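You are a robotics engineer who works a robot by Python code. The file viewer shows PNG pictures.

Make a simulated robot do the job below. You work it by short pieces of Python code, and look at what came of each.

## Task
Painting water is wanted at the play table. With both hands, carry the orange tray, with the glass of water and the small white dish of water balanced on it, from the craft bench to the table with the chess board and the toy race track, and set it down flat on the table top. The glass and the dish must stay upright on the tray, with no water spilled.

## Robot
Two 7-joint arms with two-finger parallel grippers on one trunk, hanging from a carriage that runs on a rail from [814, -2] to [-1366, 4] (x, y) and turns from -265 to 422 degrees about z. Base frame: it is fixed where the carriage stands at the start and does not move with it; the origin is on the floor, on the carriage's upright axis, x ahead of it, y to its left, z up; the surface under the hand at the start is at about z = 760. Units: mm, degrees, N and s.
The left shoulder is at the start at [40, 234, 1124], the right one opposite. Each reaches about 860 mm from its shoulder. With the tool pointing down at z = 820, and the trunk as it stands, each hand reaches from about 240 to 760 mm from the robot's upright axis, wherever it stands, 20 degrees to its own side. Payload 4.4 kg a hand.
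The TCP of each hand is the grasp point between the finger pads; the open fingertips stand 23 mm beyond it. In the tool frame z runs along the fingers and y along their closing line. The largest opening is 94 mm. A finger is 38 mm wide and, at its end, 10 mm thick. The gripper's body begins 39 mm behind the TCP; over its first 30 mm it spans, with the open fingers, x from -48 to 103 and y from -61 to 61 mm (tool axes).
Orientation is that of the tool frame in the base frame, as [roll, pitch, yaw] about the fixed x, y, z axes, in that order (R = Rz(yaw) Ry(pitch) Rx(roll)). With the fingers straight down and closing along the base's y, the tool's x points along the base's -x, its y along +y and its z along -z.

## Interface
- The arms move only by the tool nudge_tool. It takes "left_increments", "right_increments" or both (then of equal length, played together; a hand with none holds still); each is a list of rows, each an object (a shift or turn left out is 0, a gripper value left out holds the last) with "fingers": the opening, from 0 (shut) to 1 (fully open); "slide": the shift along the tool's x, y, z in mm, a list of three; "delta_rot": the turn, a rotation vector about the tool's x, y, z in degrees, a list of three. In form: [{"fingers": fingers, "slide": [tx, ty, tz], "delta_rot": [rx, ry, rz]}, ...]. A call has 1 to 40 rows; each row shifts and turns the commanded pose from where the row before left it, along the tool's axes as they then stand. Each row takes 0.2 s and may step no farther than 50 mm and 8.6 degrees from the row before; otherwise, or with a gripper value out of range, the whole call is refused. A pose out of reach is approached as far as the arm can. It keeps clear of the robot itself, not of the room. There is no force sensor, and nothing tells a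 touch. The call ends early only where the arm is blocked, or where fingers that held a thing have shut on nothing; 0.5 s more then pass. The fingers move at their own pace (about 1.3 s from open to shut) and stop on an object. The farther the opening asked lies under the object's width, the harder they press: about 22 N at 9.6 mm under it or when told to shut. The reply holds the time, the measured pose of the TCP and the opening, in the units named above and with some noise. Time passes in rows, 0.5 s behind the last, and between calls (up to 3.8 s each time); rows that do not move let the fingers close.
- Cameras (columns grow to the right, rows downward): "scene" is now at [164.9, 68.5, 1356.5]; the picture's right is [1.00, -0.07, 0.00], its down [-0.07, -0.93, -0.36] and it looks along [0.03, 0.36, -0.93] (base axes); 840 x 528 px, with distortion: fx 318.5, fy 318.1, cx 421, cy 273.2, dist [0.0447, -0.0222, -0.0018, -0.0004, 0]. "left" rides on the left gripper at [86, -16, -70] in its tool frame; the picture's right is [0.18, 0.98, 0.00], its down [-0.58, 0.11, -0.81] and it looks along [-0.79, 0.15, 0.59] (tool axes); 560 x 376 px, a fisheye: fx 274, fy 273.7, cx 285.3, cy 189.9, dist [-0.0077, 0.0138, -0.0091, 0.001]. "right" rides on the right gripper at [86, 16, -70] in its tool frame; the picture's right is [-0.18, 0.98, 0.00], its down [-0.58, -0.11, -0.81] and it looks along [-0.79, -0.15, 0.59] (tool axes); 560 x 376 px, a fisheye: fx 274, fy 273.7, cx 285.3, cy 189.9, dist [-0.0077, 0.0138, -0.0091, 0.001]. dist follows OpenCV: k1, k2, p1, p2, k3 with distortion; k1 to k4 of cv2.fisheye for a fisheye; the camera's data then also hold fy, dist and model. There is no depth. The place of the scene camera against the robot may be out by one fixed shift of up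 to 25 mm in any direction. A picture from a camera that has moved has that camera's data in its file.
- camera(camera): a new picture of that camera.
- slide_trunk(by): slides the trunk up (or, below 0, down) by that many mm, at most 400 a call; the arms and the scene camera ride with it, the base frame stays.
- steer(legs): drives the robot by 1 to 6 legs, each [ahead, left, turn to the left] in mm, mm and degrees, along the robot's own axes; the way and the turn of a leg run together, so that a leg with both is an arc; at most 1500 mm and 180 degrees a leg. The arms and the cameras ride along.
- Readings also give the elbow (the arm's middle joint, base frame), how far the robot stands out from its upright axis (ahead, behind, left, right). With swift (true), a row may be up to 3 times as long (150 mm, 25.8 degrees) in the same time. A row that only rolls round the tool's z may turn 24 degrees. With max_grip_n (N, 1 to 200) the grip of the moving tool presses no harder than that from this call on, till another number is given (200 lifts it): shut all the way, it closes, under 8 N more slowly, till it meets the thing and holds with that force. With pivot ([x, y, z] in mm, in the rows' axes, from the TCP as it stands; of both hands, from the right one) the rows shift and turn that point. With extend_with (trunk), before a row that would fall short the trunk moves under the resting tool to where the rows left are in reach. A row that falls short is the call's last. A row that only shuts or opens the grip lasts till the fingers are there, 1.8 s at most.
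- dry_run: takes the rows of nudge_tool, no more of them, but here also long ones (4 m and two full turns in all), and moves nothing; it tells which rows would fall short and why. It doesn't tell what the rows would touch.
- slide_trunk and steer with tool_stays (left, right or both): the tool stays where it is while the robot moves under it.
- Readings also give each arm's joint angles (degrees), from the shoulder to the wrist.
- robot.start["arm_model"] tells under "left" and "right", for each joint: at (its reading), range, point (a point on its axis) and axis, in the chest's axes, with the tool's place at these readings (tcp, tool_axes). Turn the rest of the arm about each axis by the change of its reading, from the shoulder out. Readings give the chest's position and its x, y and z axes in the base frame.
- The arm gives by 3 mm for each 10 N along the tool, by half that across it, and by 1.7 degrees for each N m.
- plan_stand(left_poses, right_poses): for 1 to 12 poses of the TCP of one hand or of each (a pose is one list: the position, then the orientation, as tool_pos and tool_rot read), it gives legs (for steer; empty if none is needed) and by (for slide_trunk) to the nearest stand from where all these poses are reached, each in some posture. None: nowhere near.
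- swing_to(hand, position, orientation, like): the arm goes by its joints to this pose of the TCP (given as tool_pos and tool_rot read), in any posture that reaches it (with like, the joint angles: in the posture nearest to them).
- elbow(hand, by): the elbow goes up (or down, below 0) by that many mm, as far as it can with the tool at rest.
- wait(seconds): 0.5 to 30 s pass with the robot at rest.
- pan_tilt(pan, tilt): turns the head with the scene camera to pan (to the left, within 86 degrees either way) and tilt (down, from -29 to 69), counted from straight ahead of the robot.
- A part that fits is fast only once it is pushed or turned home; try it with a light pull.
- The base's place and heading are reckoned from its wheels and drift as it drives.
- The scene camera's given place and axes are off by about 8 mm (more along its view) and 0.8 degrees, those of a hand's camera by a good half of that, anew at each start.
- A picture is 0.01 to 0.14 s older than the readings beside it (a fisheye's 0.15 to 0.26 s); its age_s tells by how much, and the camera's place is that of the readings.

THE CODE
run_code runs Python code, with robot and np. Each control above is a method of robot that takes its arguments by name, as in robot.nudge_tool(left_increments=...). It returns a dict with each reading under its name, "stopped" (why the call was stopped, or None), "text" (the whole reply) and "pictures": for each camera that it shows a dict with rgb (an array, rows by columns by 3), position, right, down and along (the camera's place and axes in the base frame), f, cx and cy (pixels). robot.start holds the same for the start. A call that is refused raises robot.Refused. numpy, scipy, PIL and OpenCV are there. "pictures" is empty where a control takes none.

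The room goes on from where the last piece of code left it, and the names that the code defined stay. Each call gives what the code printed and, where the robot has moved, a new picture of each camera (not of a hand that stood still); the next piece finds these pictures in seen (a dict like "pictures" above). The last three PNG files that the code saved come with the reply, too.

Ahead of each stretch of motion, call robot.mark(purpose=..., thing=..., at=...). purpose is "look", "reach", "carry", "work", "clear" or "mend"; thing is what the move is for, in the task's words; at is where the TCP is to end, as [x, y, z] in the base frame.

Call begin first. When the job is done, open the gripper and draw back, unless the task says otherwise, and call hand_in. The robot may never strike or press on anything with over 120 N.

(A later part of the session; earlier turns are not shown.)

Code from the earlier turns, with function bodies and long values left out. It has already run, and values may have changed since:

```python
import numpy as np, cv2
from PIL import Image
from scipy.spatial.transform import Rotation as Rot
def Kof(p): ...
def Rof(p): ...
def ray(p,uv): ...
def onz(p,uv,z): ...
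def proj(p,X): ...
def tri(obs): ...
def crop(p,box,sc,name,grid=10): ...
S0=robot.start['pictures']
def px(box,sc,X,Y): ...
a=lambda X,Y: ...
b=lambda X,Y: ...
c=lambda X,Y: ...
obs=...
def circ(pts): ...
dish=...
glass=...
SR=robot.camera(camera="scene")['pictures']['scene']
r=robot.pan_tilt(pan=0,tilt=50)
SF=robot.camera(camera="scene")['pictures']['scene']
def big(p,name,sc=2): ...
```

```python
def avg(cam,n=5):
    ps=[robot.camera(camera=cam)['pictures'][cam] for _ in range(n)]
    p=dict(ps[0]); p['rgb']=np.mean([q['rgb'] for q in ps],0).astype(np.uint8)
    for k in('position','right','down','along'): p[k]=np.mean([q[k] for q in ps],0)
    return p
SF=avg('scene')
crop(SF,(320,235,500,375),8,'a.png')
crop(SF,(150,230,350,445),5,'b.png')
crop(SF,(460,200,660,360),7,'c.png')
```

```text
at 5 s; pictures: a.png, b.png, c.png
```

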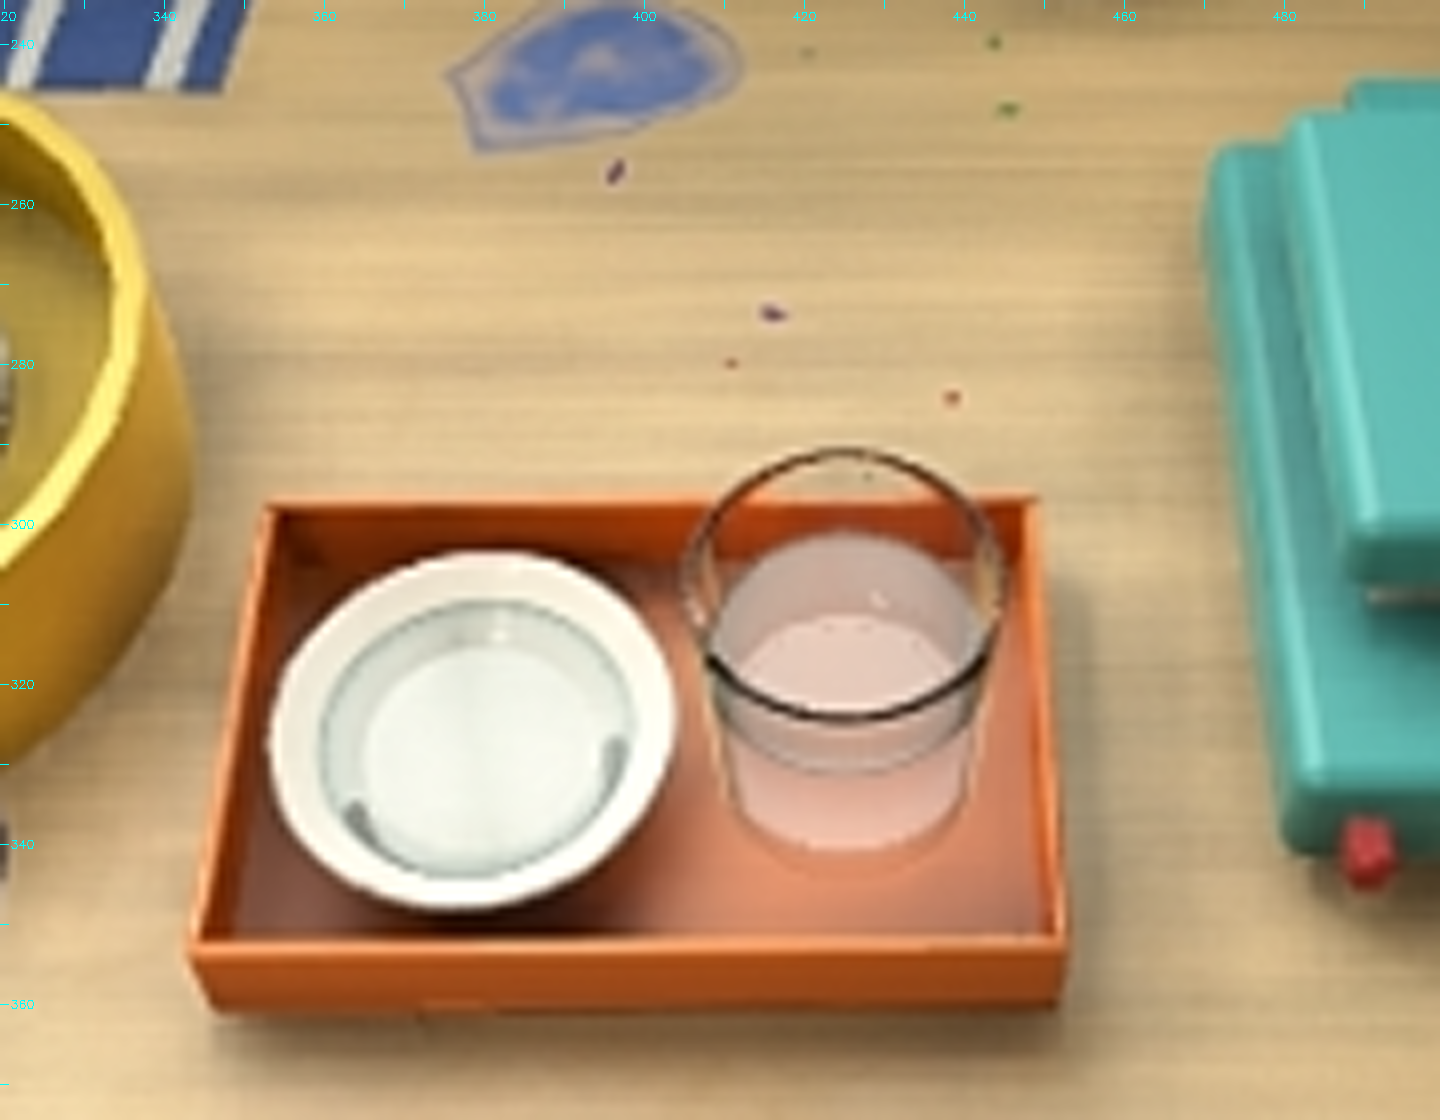

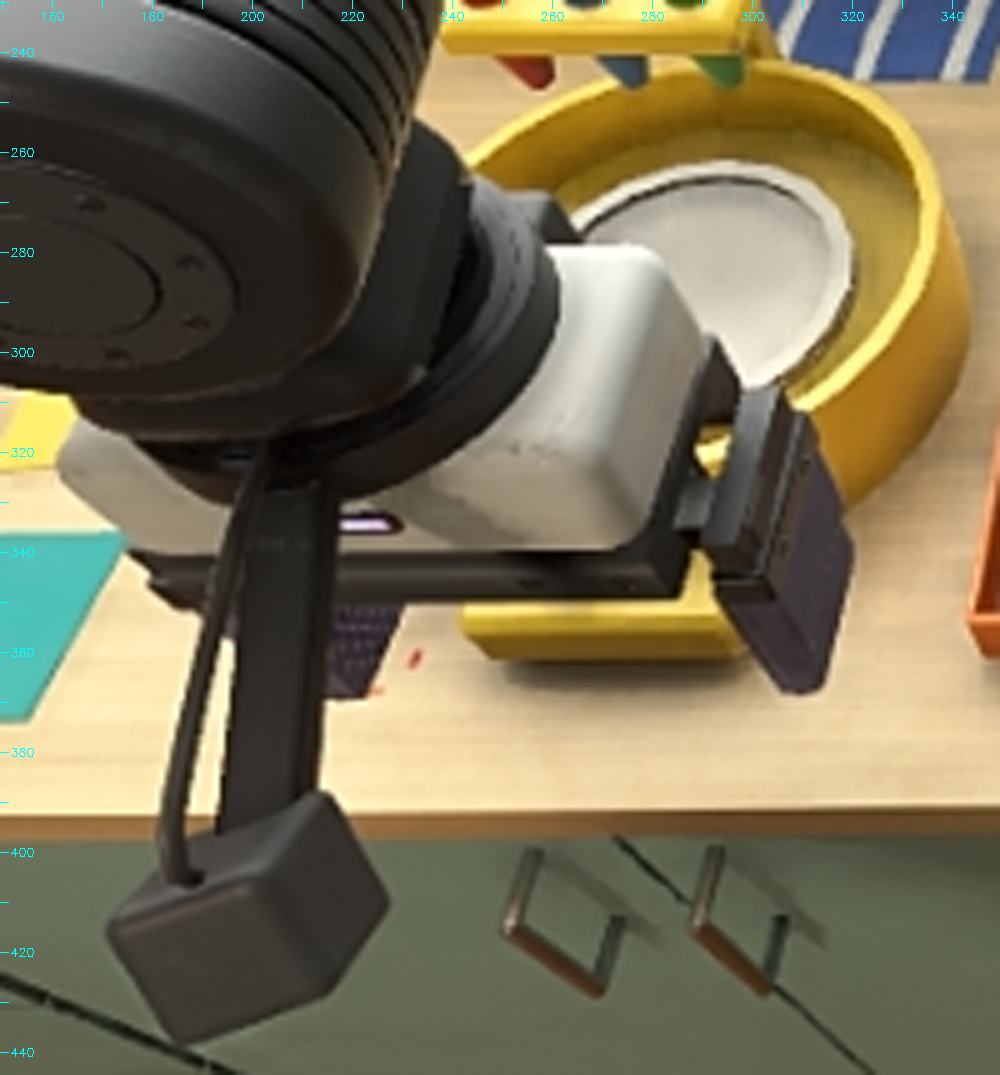

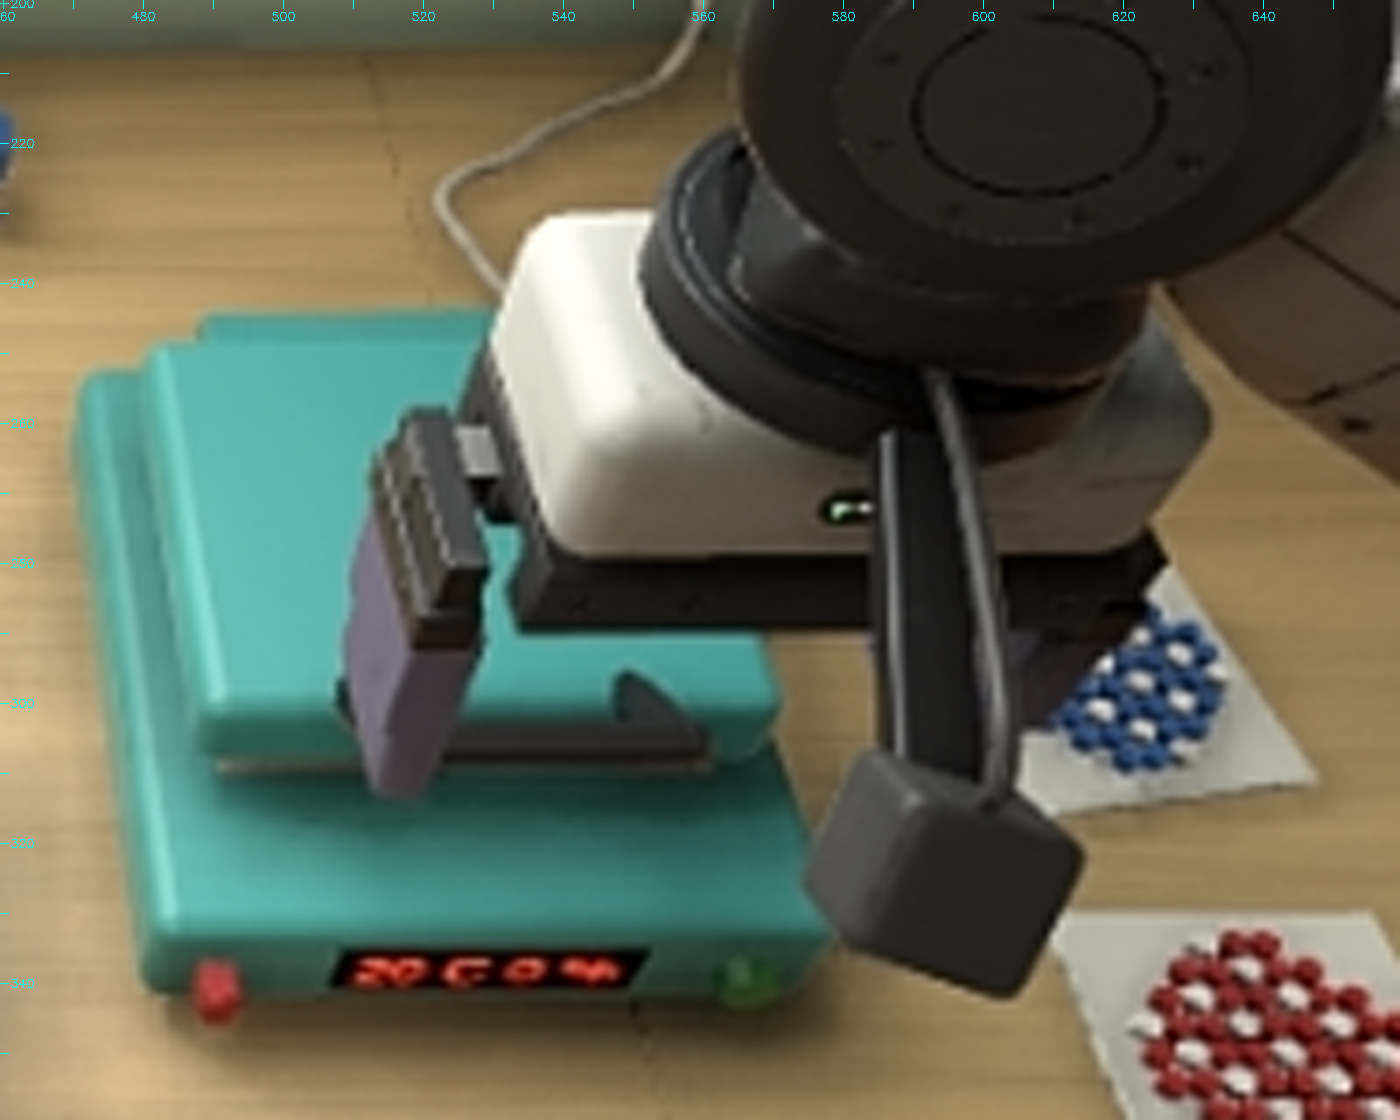

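```python
L0=avg('left');R0=avg('right')
crop(L0,(60,90,490,350),4,'a.png')
crop(R0,(90,90,490,350),4,'b.png')
crop(S0['scene'],(580,130,820,320),6,'c.png')
for p in (L0,R0): print({k:(np.round(v,4).tolist() if hasattr(v,'tolist') else v) for k,v in p.items() if k!='rgb'})
```

```text
{'position': [328.6, 155.9, 1121.3], 'right': [-0.1846, 0.9829, -0.0004], 'down': [0.5808, 0.1095, 0.8067], 'along': [0.7928, 0.1486, -0.591], 'f': 274.0, 'cx': 285.3, 'cy': 189.9, 'fy': 273.7, 'dist': [-0.0077, 0.0138, -0.0091, 0.001], 'model': 'fisheye', 'age_s': 0.22}
{'position': [411.8, -177.6, 1104.3], 'right': [0.1841, 0.9829, -0.0012], 'down': [0.581, -0.1079, 0.8067], 'along': [0.7928, -0.1492, -0.5909], 'f': 274.0, 'cx': 285.3, 'cy': 189.9, 'fy': 273.7, 'dist': [-0.0077, 0.0138, -0.0091, 0.001], 'model': 'fisheye', 'age_s': 0.215}
at 5 s; pictures: a.png, b.png, c.png
```

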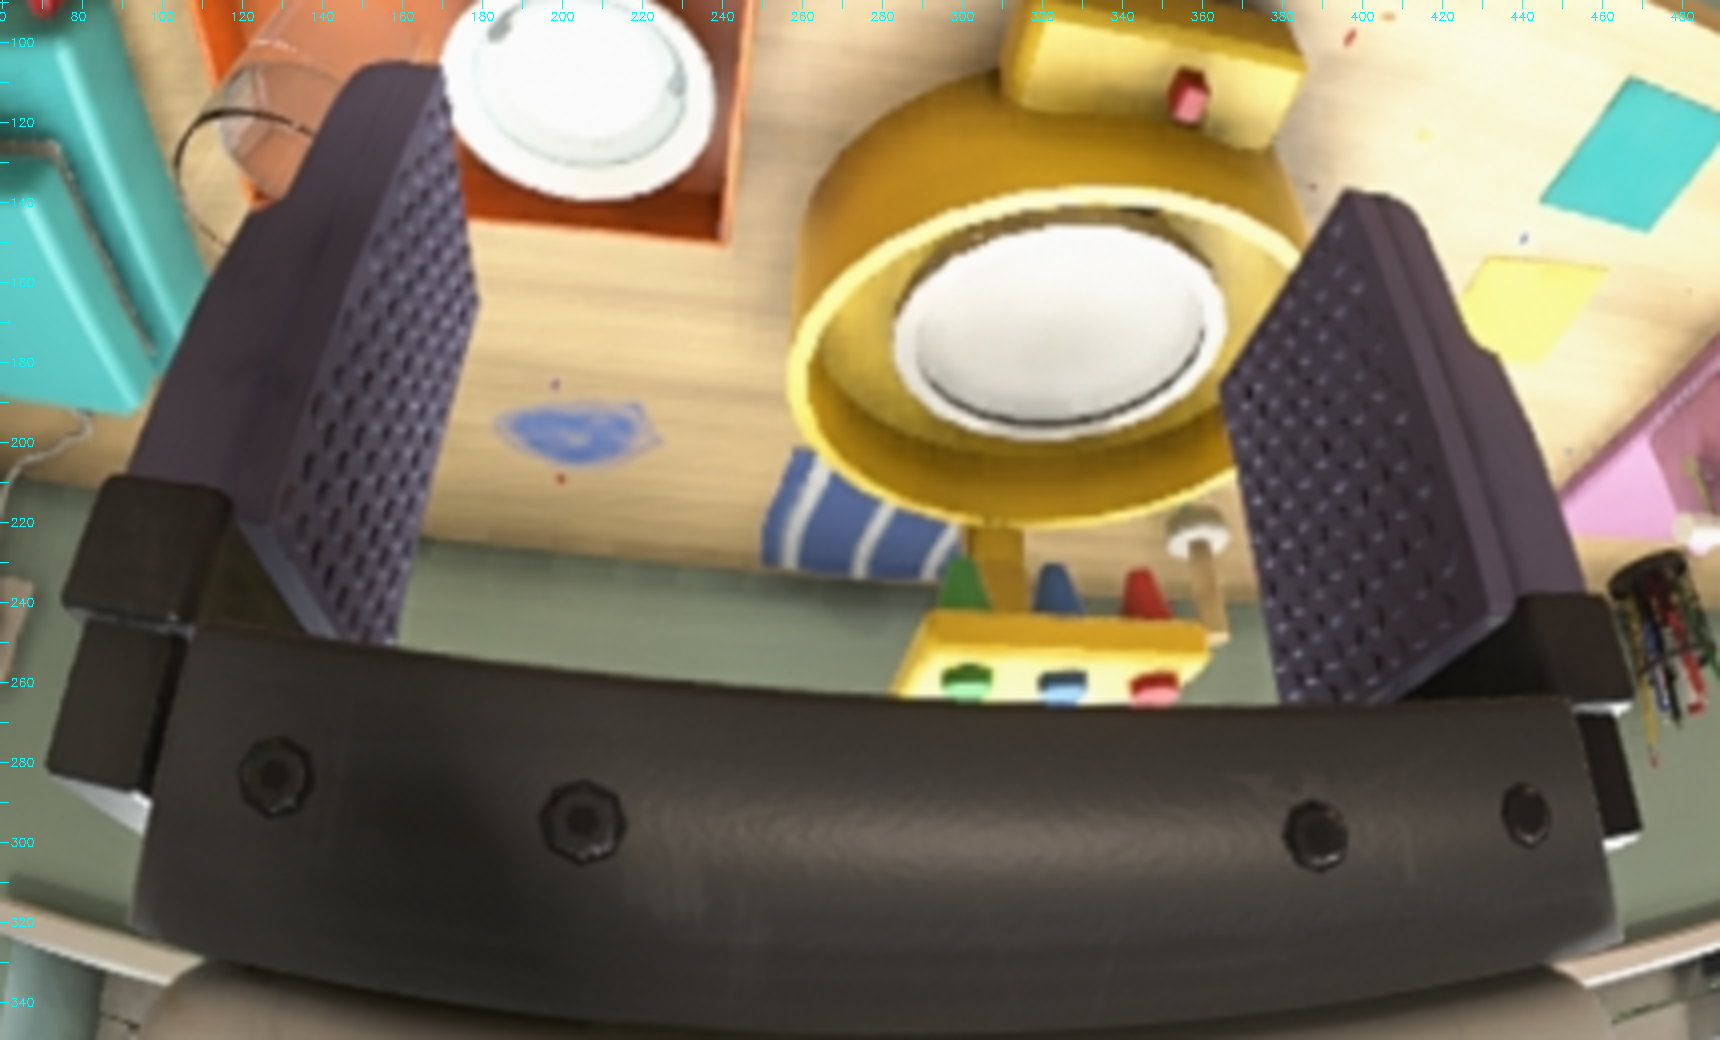

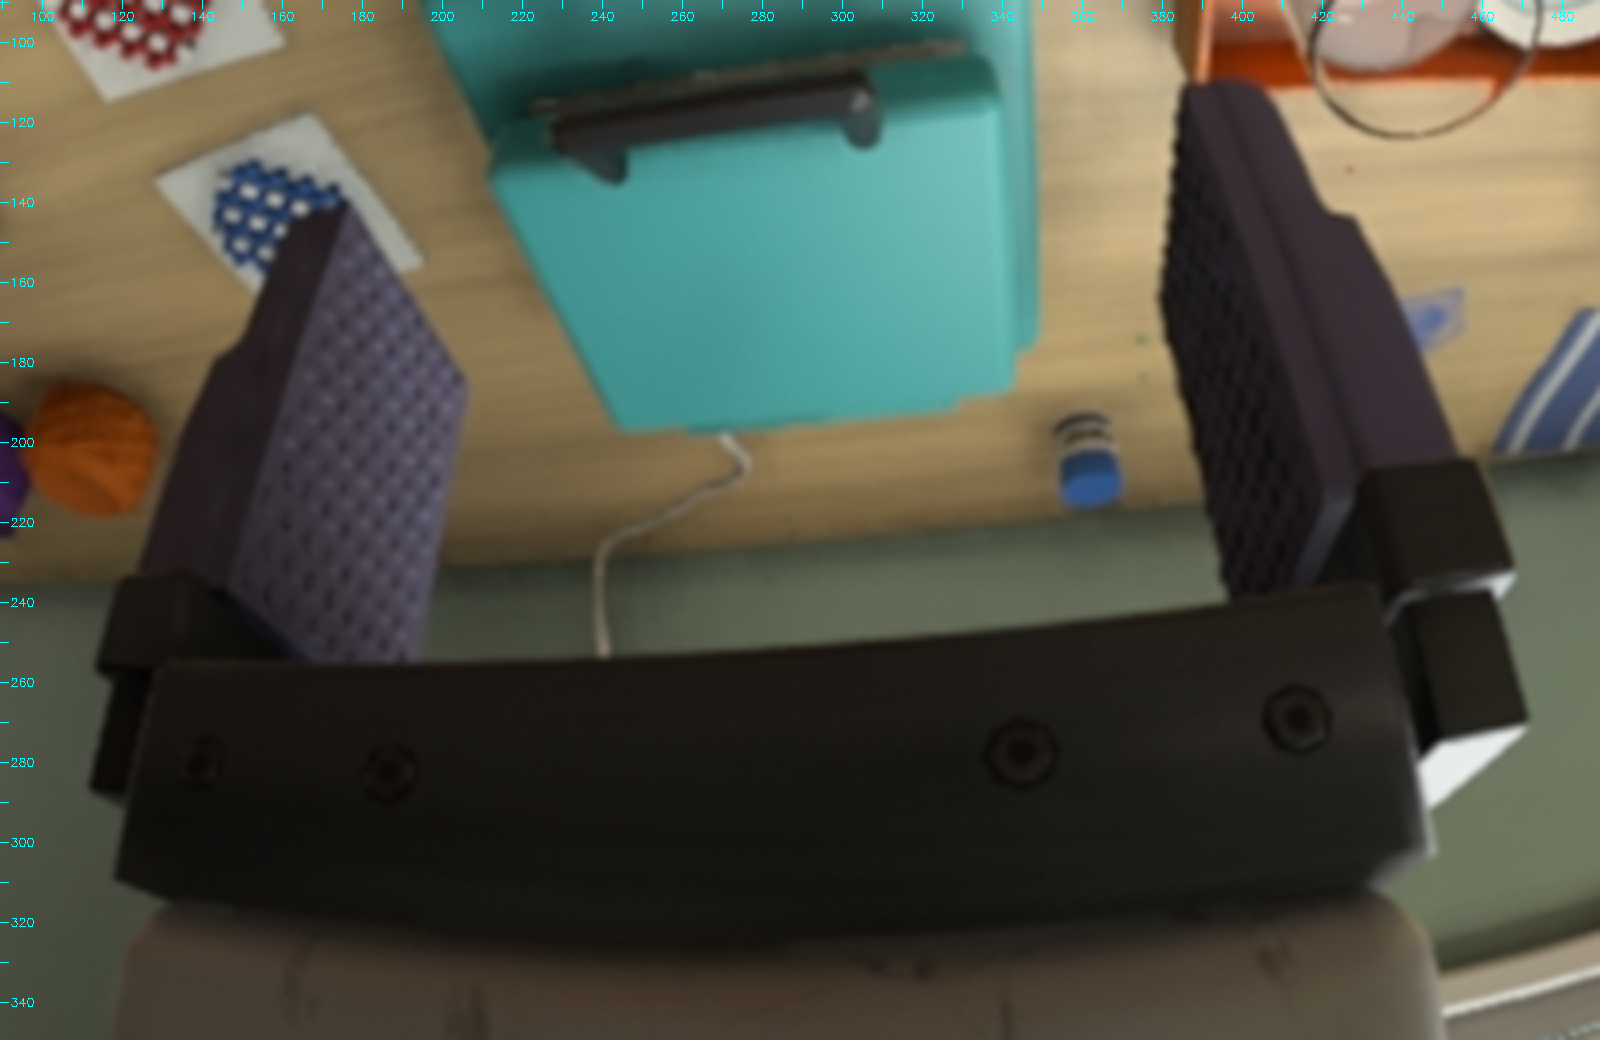

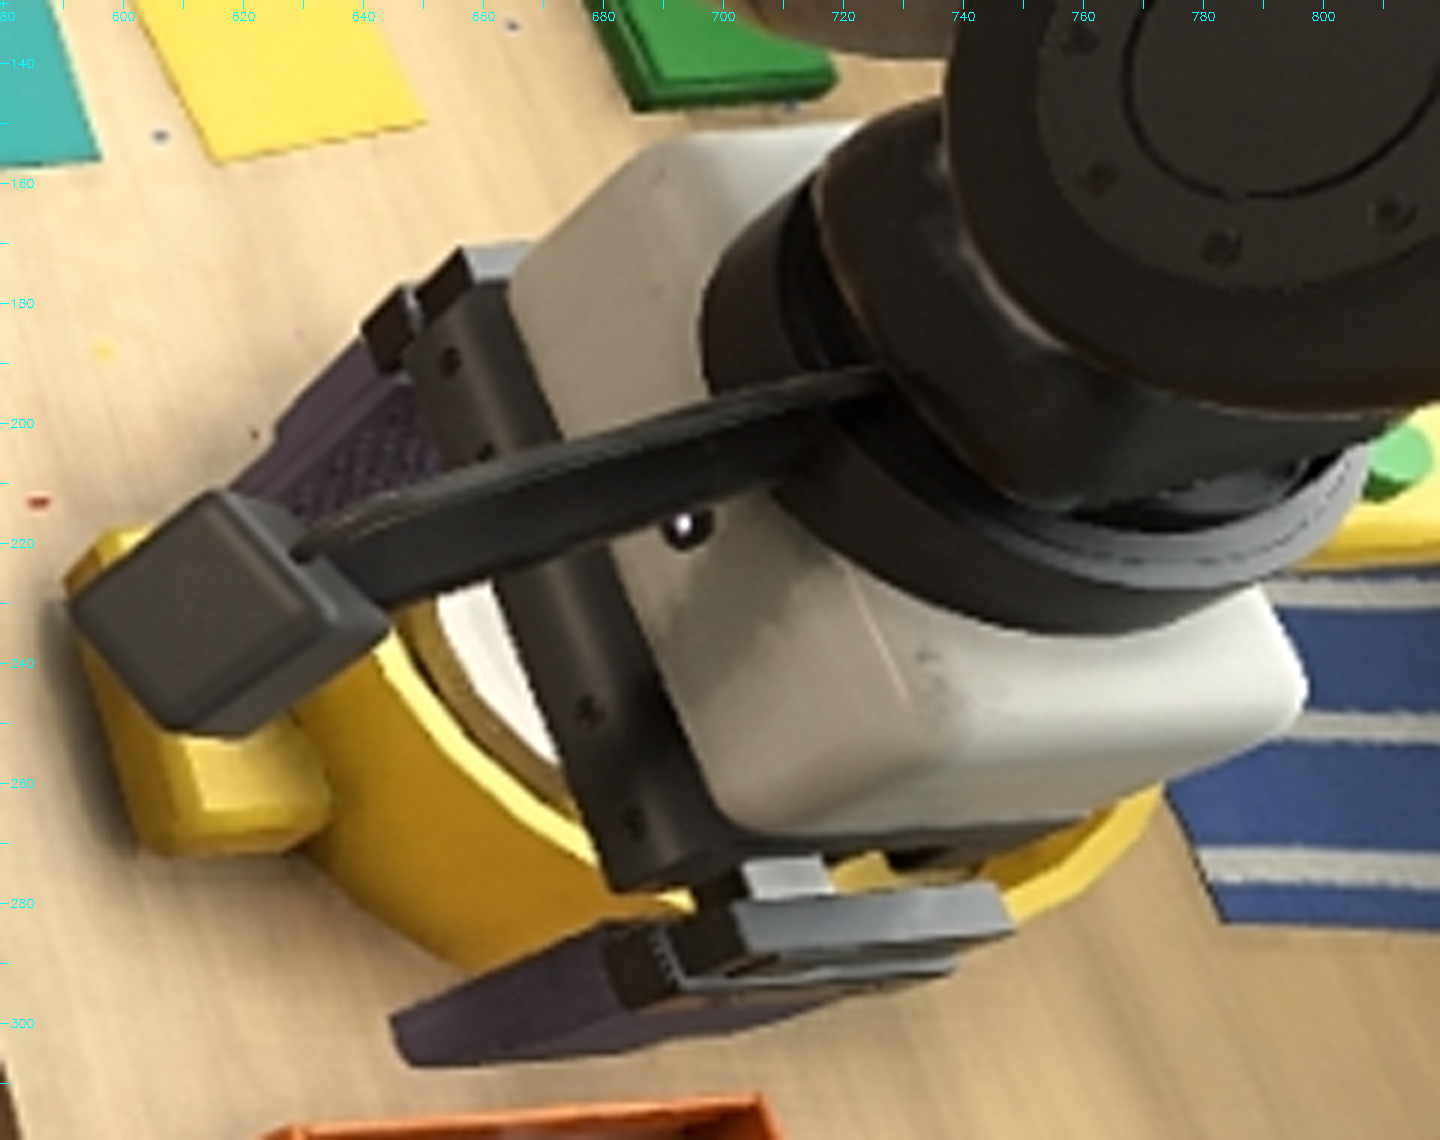

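```python
from scipy.optimize import least_squares
def Rm(rpy): return Rot.from_euler('xyz',rpy,degrees=True).as_matrix()
st=robot.start
TP={h:(np.array(st[h+'_tool_pos']),Rm(st[h+'_tool_rot'])) for h in('left','right')}
PIC={'s0':('scene',S0['scene']),'sf':('scene',SF),'l0':('left',L0),'r0':('right',R0)}
def O(name,box,sc): return lambda X,Y:(name,px(box,sc,X,Y))
a=O('s0',(600,295),6);b=O('l0',(90,50),7);c=O('r0',(370,0),7);d=O('sf',(320,235),8)
lg=O('l0',(60,90),4);rg=O('r0',(90,90),4);sg=O('s0',(580,130),6);fl=O('sf',(150,230),5);fr=O('sf',(460,200),7)
s2=O('s0',(0,0),2);f2=O('sf',(0,0),2);r2=O('r0',(0,0),2);l2=O('l0',(0,0),2)
P0=dict(shift=[0,0,0],scene=[0]*6,left=[0]*6,right=[0]*6,grip=[26,41,24,-47,47,-39],tray=[597,35,0,68,108,760,797],dish=[597,80,795,55],glass=[597,-21,862,38])
PRI=dict(shift=[15]*3,scene=[5,5,8,.6,.6,.6],left=[3,3,4,.4,.4,.4],right=[3,3,4,.4,.4,.4])
def fix(cam,p,P,head=0):
    q=dict(p);v=np.array(P[cam],float);R=Rof(p)
    q['position']=p['position']+R@v[:3]+(Rm([0,0,head])@np.array(P['shift']) if cam=='scene' else 0)
    R2=R@Rot.from_rotvec(np.radians(v[3:])).as_matrix()
    q['right'],q['down'],q['along']=R2.T
    return q
def tp(h,v,T=None): T=T or TP; return T[h][0]+T[h][1]@np.array(v,float)
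def trayp(P,sx,sy,top,ins=0):
    t=P['tray'];return np.array([t[0],t[1],t[6] if top else t[5]])+Rm([0,0,t[2]])@np.array([sx*(t[3]-ins),sy*(t[4]-ins),0])
G=lambda P:P['grip']
PT=[]
def add(f,*o,w=1): PT.append((f,o,w))
add(lambda P:tp('left',[19,-47,23]),lg(443,66),sg(390,1017),fl(790,692),w=.5)
add(lambda P:tp('left',[-19,-47,23]),lg(480,300),w=.5)
add(lambda P:tp('left',[19,47,23]),lg(1348,190),fl(366,698),w=.5)
add(lambda P:tp('left',[-19,47,23]),lg(1220,387),w=.5)
add(lambda P:tp('right',[19,-47,23]),rg(350,203),w=.5)
add(lambda P:tp('right',[-19,-47,23]),rg(467,382),w=.5)
add(lambda P:tp('right',[19,47,23]),rg(1185,85),fr(424,796),w=.5)
add(lambda P:tp('right',[-19,47,23]),rg(1160,298),w=.5)
sc_=lambda h,s,i:(lambda P:tp(h,[G(P)[0],s*G(P)[i],G(P)[3]]))
add(sc_('left',-1,1),lg(275,776),sg(635,822),fl(626,584));add(sc_('left',-1,2),lg(582,822),sg(590,710),fl(531,583))
add(sc_('left',1,2),lg(1316,835),sg(484,450));add(sc_('left',1,1),lg(1526,815),sg(449,360))
add(sc_('right',-1,1),rg(201,763));add(sc_('right',-1,2),rg(389,772));add(sc_('right',1,2),rg(1021,753));add(sc_('right',1,1),rg(1297,719))
rc_=lambda h,s:(lambda P:tp(h,[G(P)[0],s*G(P)[4],G(P)[5]]))
add(rc_('left',-1),lg(196,624),sg(612,890),fl(680,596),w=.5);add(rc_('left',1),lg(1568,697),w=.5)
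add(rc_('right',-1),rg(160,660),w=.5);add(rc_('right',1),rg(1376,585),fr(520,632),w=.5)
add(lambda P:trayp(P,-1,1,1,1.5),a(177,140),b(1114,224),c(1112,265),d(196,947))
add(lambda P:trayp(P,1,1,1,1.5),a(641,107),b(1060,709),c(955,769),d(270,503))
add(lambda P:trayp(P,-1,-1,1,1.5),a(445,980),b(102,179),c(174,192),d(1064,943))
add(lambda P:trayp(P,1,-1,1,1.5),a(964,936),d(1033,497))
add(lambda P:trayp(P,-1,1,0),a(108,164),b(1133,139),c(1015,186),d(211,1013))
add(lambda P:trayp(P,-1,-1,0),a(353,962),b(165,94),c(114,125),d(1059,1008))
FREE=[[a(1066,591),d(773,314)],[a(1033,814),d(952,398),c(402,927)],[d(616,172),lg(555,384),s2(1596,717)],[d(1008,109),rg(1141,340)],[d(994,42),rg(1144,378)],
[lg(561,479),f2(800,460)],[lg(1350,37),fl(416,658),sg(39,502)],[lg(1540,201),f2(347,673),sg(101,160)],[lg(1630,77),f2(311,748),s2(1119,319)],
[rg(153,181),fr(1318,780)],[rg(108,102),f2(1313,661)],[r2(177,142),f2(1358,750)],[r2(265,99),f2(1256,750)]]
for i,o in enumerate(FREE): P0['f%d'%i]=list(onz(PIC[o[-1][0]][1],o[-1][1],760)[:2])
CIR={'dish':[a(420,156),a(272,300),a(530,547),a(680,400),a(580,215),a(360,473),b(780,235),b(562,385),b(830,632),b(1042,470),c(850,272),c(1011,450),c(760,714),d(490,550),d(268,735),d(460,910),d(677,715)],
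'glass':[a(780,568),a(659,700),a(885,928),a(1011,790),a(930,630),a(740,865),c(585,498),c(337,720),c(500,867),c(736,650),d(845,451),d(685,585),d(845,719),d(1005,585)]}
def solve(P0):
    keys=list(P0);n=np.cumsum([0]+[len(P0[k]) for k in keys])
    un=lambda x:{k:x[n[i]:n[i+1]] for i,k in enumerate(keys)}
    def res(x):
        P=un(x);C={k:fix(cam,p,P) for k,(cam,p) in PIC.items()};r=[]
        for f,o,w in PT:
            X=f(P)
            for k,uv in o: r+=list(w*(proj(C[k],X)[0]-uv)/.5)
        for i,o in enumerate(FREE):
            X=[*P['f%d'%i],P['tray'][5]]
            for k,uv in o: r+=list((proj(C[k],X)[0]-uv)/.5)
        for nm,o in CIR.items():
            for k,uv in o: r.append((np.linalg.norm(onz(C[k],uv,P[nm][2])[:2]-P[nm][:2])-P[nm][3])/.7)
        for k in PRI: r+=list(P[k]/np.array(PRI[k]))
        return np.array(r)
    s=least_squares(res,np.concatenate([np.array(P0[k],float) for k in keys]),loss='soft_l1',f_scale=2,diff_step=None,x_scale='jac')
    sd=np.sqrt(np.diag(np.linalg.inv(s.jac.T@s.jac)))
    return un(s.x),un(sd),s.fun
P,SD,rr=solve(P0)
np.set_printoptions(precision=2,suppress=True,linewidth=160)
for k in P:
    if k[0]!='f': print(k,P[k],SD[k])
print(np.sqrt((rr**2).mean()),np.round(rr,1))
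```

```text
shift [ -4.83 -13.63  -4.16] [1.35 1.38 7.23]
scene [ 0.42  7.59 -8.58 -0.14 -0.46  0.72] [1.42 3.74 6.29 0.05 0.07 0.08]
left [-0.55 -6.05  8.39 -0.22  0.27  0.76] [0.18 0.28 0.48 0.07 0.09 0.08]
right [ 2.6  -6.36 -3.28 -0.17 -0.56  0.08] [0.23 0.32 0.5  0.11 0.12 0.07]
grip [ 25.69  39.22  21.55 -46.94  46.6  -38.5 ] [0.42 0.21 0.13 0.39 0.29 0.43]
tray [597.53  37.9   -0.35  69.44 109.62 757.86 791.51] [0.87 0.45 0.14 0.33 0.3  1.19 1.08]
dish [597.19  83.07 787.13  54.76] [1.03 0.49 1.31 0.27]
glass [596.96 -17.31 852.15  39.51] [0.93 0.56 1.11 0.23]
4.614531177015388 [  0.9  -0.7  -0.8  -1.2  -2.6   0.5   0.9   3.4   0.1  -1.5  -0.3   0.7  -0.8   0.6   0.6  -0.6   2.3   1.7  -1.6  -2.1   1.2   0.4  -0.3   2.8   0.1   0.4
   0.1  -0.3  -0.8  -1.3  -0.5  -0.2  -0.   -0.2   0.5  -0.3  -0.3  -0.    1.3   2.3  -0.1  -0.4   0.1   0.2  -0.    0.3  -0.4   0.6  -0.2  -0.2   0.5  -0.8
   0.4  -0.4  -0.3  -0.   -0.6   0.8   0.9   0.5  -0.4   1.2  -0.1  -0.8   0.8   0.7   0.2   0.8  -0.6   0.6   0.6   0.2  -0.4   0.3   0.1   0.4  -0.4  -0.3
  -1.4  -0.7  -0.1   0.1  -0.   -0.5  -0.5  -0.3   0.2   0.5  -0.5  -0.4   0.1  -2.   -0.4  -0.   -0.5  -0.5   0.5  -0.4   3.8   1.2   0.6  -0.2  -0.5   0.6
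  -0.8  -0.4  -1.3  -0.3   0.3  -0.6   0.   -0.1   0.1   0.    0.9  -1.7  -1.   -0.5 -67.6  -6.1   0.   -0.2   0.6   0.1  -0.1   0.5   0.5   0.4   0.5   0.4
   0.2   0.2   0.1   0.2   0.3   0.5   0.4   0.5   0.3   0.3  -0.3   0.2   0.2   0.8   0.6   0.9   2.5   0.3  -1.   -1.1  -0.4  -0.1  -0.9   0.1   0.5   0.7
   0.4  -0.3   0.4  -0.2  -0.4  -0.1  -0.3  -0.3   0.1  -0.1   0.1  -0.    0.7   0.2   0.6   0.4  -0.2  -0.   -0.7  -0.9  -0.   -0.9   0.7  -0.8   0.9  -1.1
   1.4  -0.2   1.8   0.2  -0.6   1.    0.1  -1.   -0.7  -0.6   0.3   0.4   0.4   0.8  -0.1  -0.6  -0.3   0.6   0.7   0.2  -0.1  -0.3  -0.9  -0.3   0.1   1.5
  -1.1  -0.2  -0.8   1.2  -0.2  -2.    2.1  -0.6   0.7   1.9   0.9  -2.1  -0.8  -0.4  -1.4   0.2]
at 5 s; pictures: none, as the robot has not moved
```

```python
FREE[1]=FREE[1][:2]
P,SD,rr=solve(P)
for k in ('grip','tray','dish','glass'): print(k,P[k],SD[k])
C={k:fix(cam,p,P) for k,(cam,p) in PIC.items()}
T3=lambda *o:tri([(C[k],uv) for k,uv in o])
Z=lambda o,z:onz(C[o[0]],o[1],z)
def toolplane(h,o,x):
    p=C[o[0]];R=TP[h][1];dd=R.T@ray(p,o[1]);oo=R.T@(p['position']-TP[h][0]);return oo+dd*(x-oo[0])/dd[0]
print('finger outline L-')
for q in [(443,66),(400,60),(360,68),(340,95),(280,200),(245,215),(200,305),(125,475),(108,480),(62,603),(85,622),(47,770),(268,520),(235,512),(225,490)]: print(q,toolplane('left',lg(*q),19))
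print('finger outline R+')
for q in [(1185,85),(1240,80),(1272,100),(1322,208),(1355,217),(1400,310),(1458,458),(1478,462),(1515,572),(1528,722),(1330,490),(1355,485)]: print(q,toolplane('right',rg(*q),19))
# yellow rim
yr={'l0':[lg(787,375),lg(1080,187),lg(1050,529),lg(900,228),lg(880,495),lg(1280,232),lg(1200,497)],'sf':[fl(945,230),fl(800,66),fl(900,125),fl(900,330),fl(810,408),fl(480,150),fl(600,76)]}
for z in (820,840,860):
    print(z,[circ(np.array([Z(o,z) for o in v])) for v in yr.values()])
print('yellow base',circ(np.array([Z(o,760) for o in [d(193,470),d(170,570),d(90,680),d(0,770),lg(806,205),lg(870,120),lg(990,70),sg(300,852),sg(460,965)]])))
print('yellow head',T3(lg(930,612),fl(770,50)),T3(lg(965,688),f2(574,452)))
print('yellow box',T3(lg(1020,105),sg(300,795)),Z(fl(742,658),760),Z(fl(495,658),760),T3(l2(645,178),sg(200,805)))
print('teal base top corner',T3(fr(165,920),r2(680,118)),'lid',T3(fr(215,705),r2(668,226)),'bot',Z(fr(148,990),760),T3(fr(215,985),r2(656,98),l2(142,177)))
print('teal back',T3(fr(95,380),r2(692,345)),T3(fr(165,352),r2(680,368)))
print('glass bottom',circ(np.array([Z(o,762) for o in [d(845,878),d(735,825),d(960,828),d(780,862),a(412,670),a(450,805),a(440,610)]])))
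print('glass water',[ (z,circ(np.array([Z(o,z) for o in [d(845,775),d(845,532),d(710,660),d(985,650)]]))) for z in (820,830)])
print('dish water',[ (z,circ(np.array([Z(o,z) for o in [d(490,600),d(320,745),d(465,877),d(634,730)]]))) for z in (770,778)])
print('dish floor',[ (z,circ(np.array([Z(o,z) for o in [d(490,645),d(362,745),d(607,740),d(400,680),d(575,675)]]))) for z in (765,)])
print('inner floor',T3(a(565,143),b(1047,625),d(305,570)),T3(b(1047,625),d(305,570)))
```

```text
grip [ 25.68  39.25  21.56 -46.91  46.64 -38.46] [0.42 0.21 0.13 0.39 0.29 0.43]
tray [597.81  38.    -0.31  69.43 109.69 757.23 791.25] [0.87 0.45 0.14 0.33 0.3  1.2  1.08]
dish [597.18  83.15 787.16  54.77] [1.03 0.49 1.3  0.27]
glass [596.89 -17.27 852.36  39.51] [0.93 0.56 1.11 0.23]
finger outline L-
(443, 66) [ 19.   -47.24  22.55]
(400, 60) [ 19.   -51.98  23.13]
(360, 68) [ 19.   -55.75  21.56]
(340, 95) [ 19.   -56.32  17.28]
(280, 200) [ 19.   -56.94   2.81]
(245, 215) [ 19.   -59.65   0.75]
(200, 305) [ 19.   -59.84  -9.45]
(125, 475) [ 19.   -60.17 -25.69]
(108, 480) [ 19.   -61.51 -26.31]
(62, 603) [ 19.   -61.69 -36.44]
(85, 622) [ 19.   -59.21 -37.47]
(47, 770) [ 19.   -58.9  -48.25]
(268, 520) [ 19.   -47.15 -27.61]
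(235, 512) [ 19.   -49.92 -27.35]
(225, 490) [ 19.   -51.29 -25.73]
finger outline R+
(1185, 85) [19.   47.33 21.56]
(1240, 80) [19.   53.48 21.67]
(1272, 100) [19.   55.93 18.04]
(1322, 208) [19.   56.03  2.07]
(1355, 217) [19.   58.94  0.56]
(1400, 310) [ 19.    59.43 -10.83]
(1458, 458) [ 19.    59.53 -26.12]
(1478, 462) [ 19.    61.21 -26.74]
(1515, 572) [ 19.    61.18 -36.61]
(1528, 722) [ 19.    58.67 -48.3 ]
(1330, 490) [ 19.    47.76 -27.39]
(1355, 485) [ 19.    49.93 -27.25]
820 [(array([704.96, 305.27]), np.float64(126.62633196701002)), (array([699.43, 304.28]), np.float64(122.36876159608757))]
840 [(array([679.35, 295.02]), np.float64(117.93641812763435)), (array([683.21, 292.94]), np.float64(118.0128602938143))]
860 [(array([653.74, 284.76]), np.float64(109.24650428825933)), (array([666.98, 281.59]), np.float64(113.65695899153874))]
yellow base (array([687.28, 297.72]), np.float64(119.50907484981835))
yellow head (array([724.63, 237.53, 921.52]), [array([-2.6, -1.7]), array([-2.4, -1. ])]) (array([725.35, 255.36, 956.49]), [array([0.2, 0.1]), array([0.2, 0.1])])
yellow box (array([509.17, 223.81, 872.42]), [array([-0.5, -2.2]), array([ 1.5, -0.9])]) [529.32 246.85 760.  ] [531.23 348.21 760.  ] (array([476.54, 222.3 , 873.59]), [array([-1.5,  1.4]), array([-1.4, -0.4])])
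teal base top corner (array([ 574.16, -138.36,  786.75]), [array([0.3, 2. ]), array([0.8, 3.1])]) lid (array([ 633.57, -156.14,  817.83]), [array([-0.2,  0.7]), array([-0.1,  1.2])]) bot [ 569.71 -135.47  760.  ] (array([ 557.55, -151.63,  782.02]), [array([0.4, 0.9]), array([0.6, 1.2]), array([0.1, 0.1])])
teal back (array([ 801.38, -141.1 ,  784.53]), [array([-0.4,  0.6]), array([-0.4,  0.9])]) (array([ 770.79, -156.45,  831.29]), [array([-0.3,  0.4]), array([-0.4,  0.7])])
glass bottom (array([599.05, -18.17]), np.float64(37.349849843696454))
glass water [(820, (array([597.23, -17.47]), np.float64(36.115237784602385))), (830, (array([590.94, -17.42]), np.float64(35.472449505776495)))]
dish water [(770, (array([603.25,  84.18]), np.float64(43.19442696310149))), (778, (array([598.55,  82.9 ]), np.float64(42.62965806748068)))]
dish floor [(765, (array([600.81,  82.92]), np.float64(33.85483692822271)))]
inner floor (array([660.05, 140.09, 768.23]), [array([0.2, 0.6]), array([-0.1, -0.5]), array([-0.6, -0.4])]) (array([660.65, 139.67, 767.48]), [array([-0.3, -0.6]), array([-0.3, -0.4])])
at 5 s; pictures: none, as the robot has not moved
```

```python
print('back box',toolplane('left',fl(548,193),-48),toolplane('left',fl(583,240),-48))
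print('white body',toolplane('left',fl(655,250),-24),toolplane('left',fl(630,548),24),toolplane('left',fl(58,465),24))
print('bench edge',Z(f2(800,783),758),Z(f2(400,785),758),Z(f2(1400,781),758))
yaw=P['tray'][2]; Rt=Rm([0,0,yaw]); ct=np.array([*P['tray'][:2],0]); rim=P['tray'][6]
def axes(x,z): x=np.array(x,float);z=np.array(z,float);return np.stack([x,np.cross(z,x),z],1)
th=np.radians(42)
RR=Rt@axes([-np.cos(th),0,-np.sin(th)],[np.sin(th),0,-np.cos(th)])
RL=Rt@axes([0,-1,0],[0,0,-1])
dep=22
corner=ct+Rt@np.array([-66.4+3/np.cos(th)+dep*np.tan(th),-108.2,rim-dep])
gR=corner-RR@np.array([19,0,23])
gL=ct+Rt@np.array([67.9,106.7-3.5-19,rim-20+23])
print(gL,gR)
def boxpts(x,y,z,s=2):
    g=[np.linspace(a,b,max(2,int((b-a)/s)+1)) for a,b in(x,y,z)]
    return np.stack(np.meshgrid(*g),-1).reshape(-1,3)
def hand(w,h):
    cy=-16 if h=='left' else 16
    f=np.r_[boxpts((-19,19),(w/2,w/2+9.7),(1,23),1),boxpts((-19,19),(w/2,w/2+13),(-27,1),1),boxpts((-19,19),(w/2+4,w/2+14.5),(-38,-27))]
    return {'fingers':np.r_[f,f*[1,-1,1]],'rail':boxpts((-26,26),(-47,47),(-58,-38.5)),'body':boxpts((-27,27),(-50,50),(-100,-58),4),'back':boxpts((-48,-26),(-25,25),(-90,-39),3),'cam':boxpts((72,106),(cy-18,cy+18),(-95,-60),3)}
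def sdbox(X,lo,hi):
    lo=np.array(lo);hi=np.array(hi);q=np.abs(X-(lo+hi)/2)-(hi-lo)/2
    return np.linalg.norm(np.maximum(q,0),axis=1)+np.minimum(q.max(1),0)
def sdcyl(X,c,r0,r1,z0,z1):
    r=r0+(r1-r0)*np.clip((X[:,2]-z0)/(z1-z0),0,1)
    q=np.c_[np.linalg.norm(X[:,:2]-c,axis=1)-r,X[:,2]-z1]
    return np.linalg.norm(np.maximum(q,0),axis=1)+np.minimum(q.max(1),0)
def clear(h,p,R,w):
    for nm,pts in hand(w,h).items():
        X=p+pts@R.T;Y=(X-ct)@Rt
        D=dict(glass=sdcyl(X,P['glass'][:2],38,40.5,762,853),dish=sdcyl(X,P['dish'][:2],40,55,762,788),yellow=sdcyl(X,[684,295],120,120,758,840),teal=sdbox(X,[555,-340,750],[810,-135,850]),bench=sdbox(X,[460,-900,700],[1100,900,762]),
          near=sdbox(Y,[-69.5,-110,750],[-66.4,110,rim]),far=sdbox(Y,[66.4,-110,750],[69.5,110,rim]),lw=sdbox(Y,[-69.5,106.7,750],[69.5,109.7,rim]),rw=sdbox(Y,[-69.5,-109.7,750],[69.5,-106.7,rim]))
        print(' ',h,nm,{k:round(float(v.min()),1) for k,v in D.items() if v.min()<20})
clear('left',gL,RL,12);clear('right',gR,RR,12)
def pose(r,h): return np.array(r[h+'_tool_pos']),Rm(r[h+'_tool_rot'])
def rows(p0,R0_,poses,fingers=None):
    out=[];p,R=p0,R0_
    for i,(q,Q) in enumerate(poses):
        row={'slide':(R.T@(q-p)).tolist(),'delta_rot':np.degrees(Rot.from_matrix(R.T@Q).as_rotvec()).tolist()}
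        if fingers is not None: row['fingers']=float(fingers)
        out.append(row);p,R=q,Q
    return out
def ease(n): t=np.arange(1,n+1)/n; return 10*t**3-15*t**4+6*t**5
def path(p0,R0_,p1,R1,n,via=None):
    rv=Rot.from_matrix(R0_.T@R1).as_rotvec();via=(p0+p1)/2 if via is None else np.array(via,float)
    return [((1-s)**2*p0+2*s*(1-s)*via+s*s*p1,R0_@Rot.from_rotvec(rv*s).as_matrix()) for s in ease(n)]
hL=gL+[0.7,0,32];hR=gR+[-16,-0.7,32]
pl,Rl=pose(r,'left');pr,Rr=pose(r,'right')
rowsL=rows(pl,Rl,path(pl,Rl,hL,RL,22,via=[650,125,980]),12.2/94)
rowsR=rows(pr,Rr,path(pr,Rr,hR,RR,22,via=[500,-85,920]),12.2/94)
print(robot.dry_run(left_increments=rowsL+rows(hL,RL,path(hL,RL,gL,RL,4)),right_increments=rowsR+rows(hR,RR,path(hR,RR,gR,RR,4)))['text'])
```

```text
back box [-48.   -13.43 -77.78] [-48.   -14.64 -62.11]
white body [-24.   -45.76 -88.06] [ 24.   -43.47 -56.92] [ 24.    42.94 -89.69]
bench edge [465.5  35.  758. ] [470.24 421.83 758.  ] [ 463.96 -535.53  758.  ]
[666.17 121.83 794.25] [553.39 -69.95 799.05]
  left fingers {'dish': 1.8, 'bench': 9.2, 'far': 4.4, 'lw': 3.5}
  left rail {}
  left body {}
  left back {'yellow': 5.3}
  left cam {}
  right fingers {'glass': 0.8, 'bench': 7.2, 'near': 3.0, 'rw': 4.5}
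  right rail {'glass': 9.7, 'teal': 19.9}
  right body {}
  right back {'glass': 7.1}
  right cam {}
every row is in reach
at 5 s; pictures: scene
```

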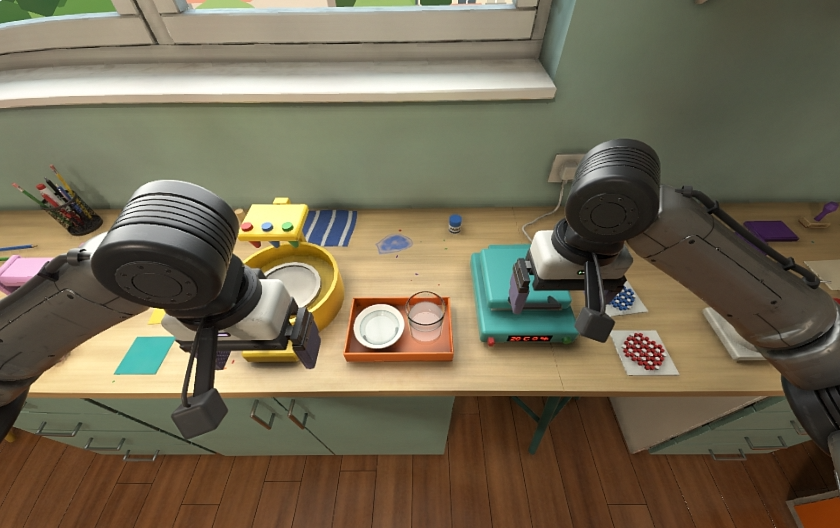

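```python
rowsL=rows(pl,Rl,path(pl,Rl,hL,RL,22,via=[650,125,980]),11/94)
rowsR=rows(pr,Rr,path(pr,Rr,hR,RR,22,via=[500,-85,920]),11/94)
robot.mark(purpose="reach",thing="orange tray",at=gR.tolist())
r=robot.nudge_tool(left_increments=rowsL,right_increments=rowsR)
print(r['text'],r['stopped']);print(hL,hR,Rot.from_matrix(RL).as_euler('xyz',degrees=True),Rot.from_matrix(RR).as_euler('xyz',degrees=True))
L1=avg('left',3);R1=avg('right',3);S1=avg('scene',3)
def overlay(cam,p,box,sc,name,lines):
    im=crop(p,box,sc,name);q=fix(cam,p,P)
    for X in lines:
        uv=(proj(q,X)-box[:2]+.5)*sc
        for u in uv: cv2.circle(im,(int(u[0]),int(u[1])),1,(0,255,0),-1)
    Image.fromarray(im).save(name)
def traylines(P):
    out=[]
    for ins in(0,3):
        cs=[trayp(P,*s,1,ins) for s in[(-1,-1),(-1,1),(1,1),(1,-1)]]
        out+=[np.linspace(cs[i],cs[(i+1)%4],30) for i in range(4)]
    t=np.linspace(0,2*np.pi,60)
    for k in('dish','glass'): out.append(np.c_[P[k][0]+P[k][3]*np.cos(t),P[k][1]+P[k][3]*np.sin(t),P[k][2]+0*t])
    return out
overlay('left',L1,(100,0,460,280),4,'a.png',traylines(P));overlay('right',R1,(140,0,540,280),4,'b.png',traylines(P));overlay('scene',S1,(280,170,540,440),5,'c.png',traylines(P))
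```

```text
time: 9.5
left_tool_pos: [665.5, 121.5, 826.4]
left_tool_rot: [179.7, -0.2, -90.3]
left_width: 11.0
left_joint angles: [74.9, 15.3, -83.5, 54.7, 76.9, -83.8, 129.1]
left_elbow: [397.2, 301.7, 1033.8]
right_tool_pos: [538.1, -70.9, 832.2]
right_tool_rot: [-179.7, 42.0, 179.6]
right_width: 11.2
right_joint angles: [66.1, 28.5, -90.1, 109.4, 24.5, -82.3, 86.6]
right_elbow: [355.6, -383.2, 985.6]
left joints allow a turn about the tool's z of: [300.0, -40.0]
right joints allow a turn about the tool's z of: [150.0, -300.0]
trunk travel left (down, up): [-261.0, 509.0]
robot x, y, heading: [0.3, 0.8, 0.2]
stands out: [721.0, 94.0, 378.0, 446.0]
chest position: [-0.6, -0.1, 1124.0]
chest axes: [[1.0, 0.0, 0.0], [0.0, 1.0, 0.0001], [0.0, -0.0001, 1.0]]
head pan, tilt: [-0.1, 50.1] None
[666.87 121.83 826.25] [537.39 -70.65 831.05] [-180.      0.    -90.31] [-180.     42.    179.69]
at 10 s; pictures: scene, right, left, a.png, b.png, c.png
```

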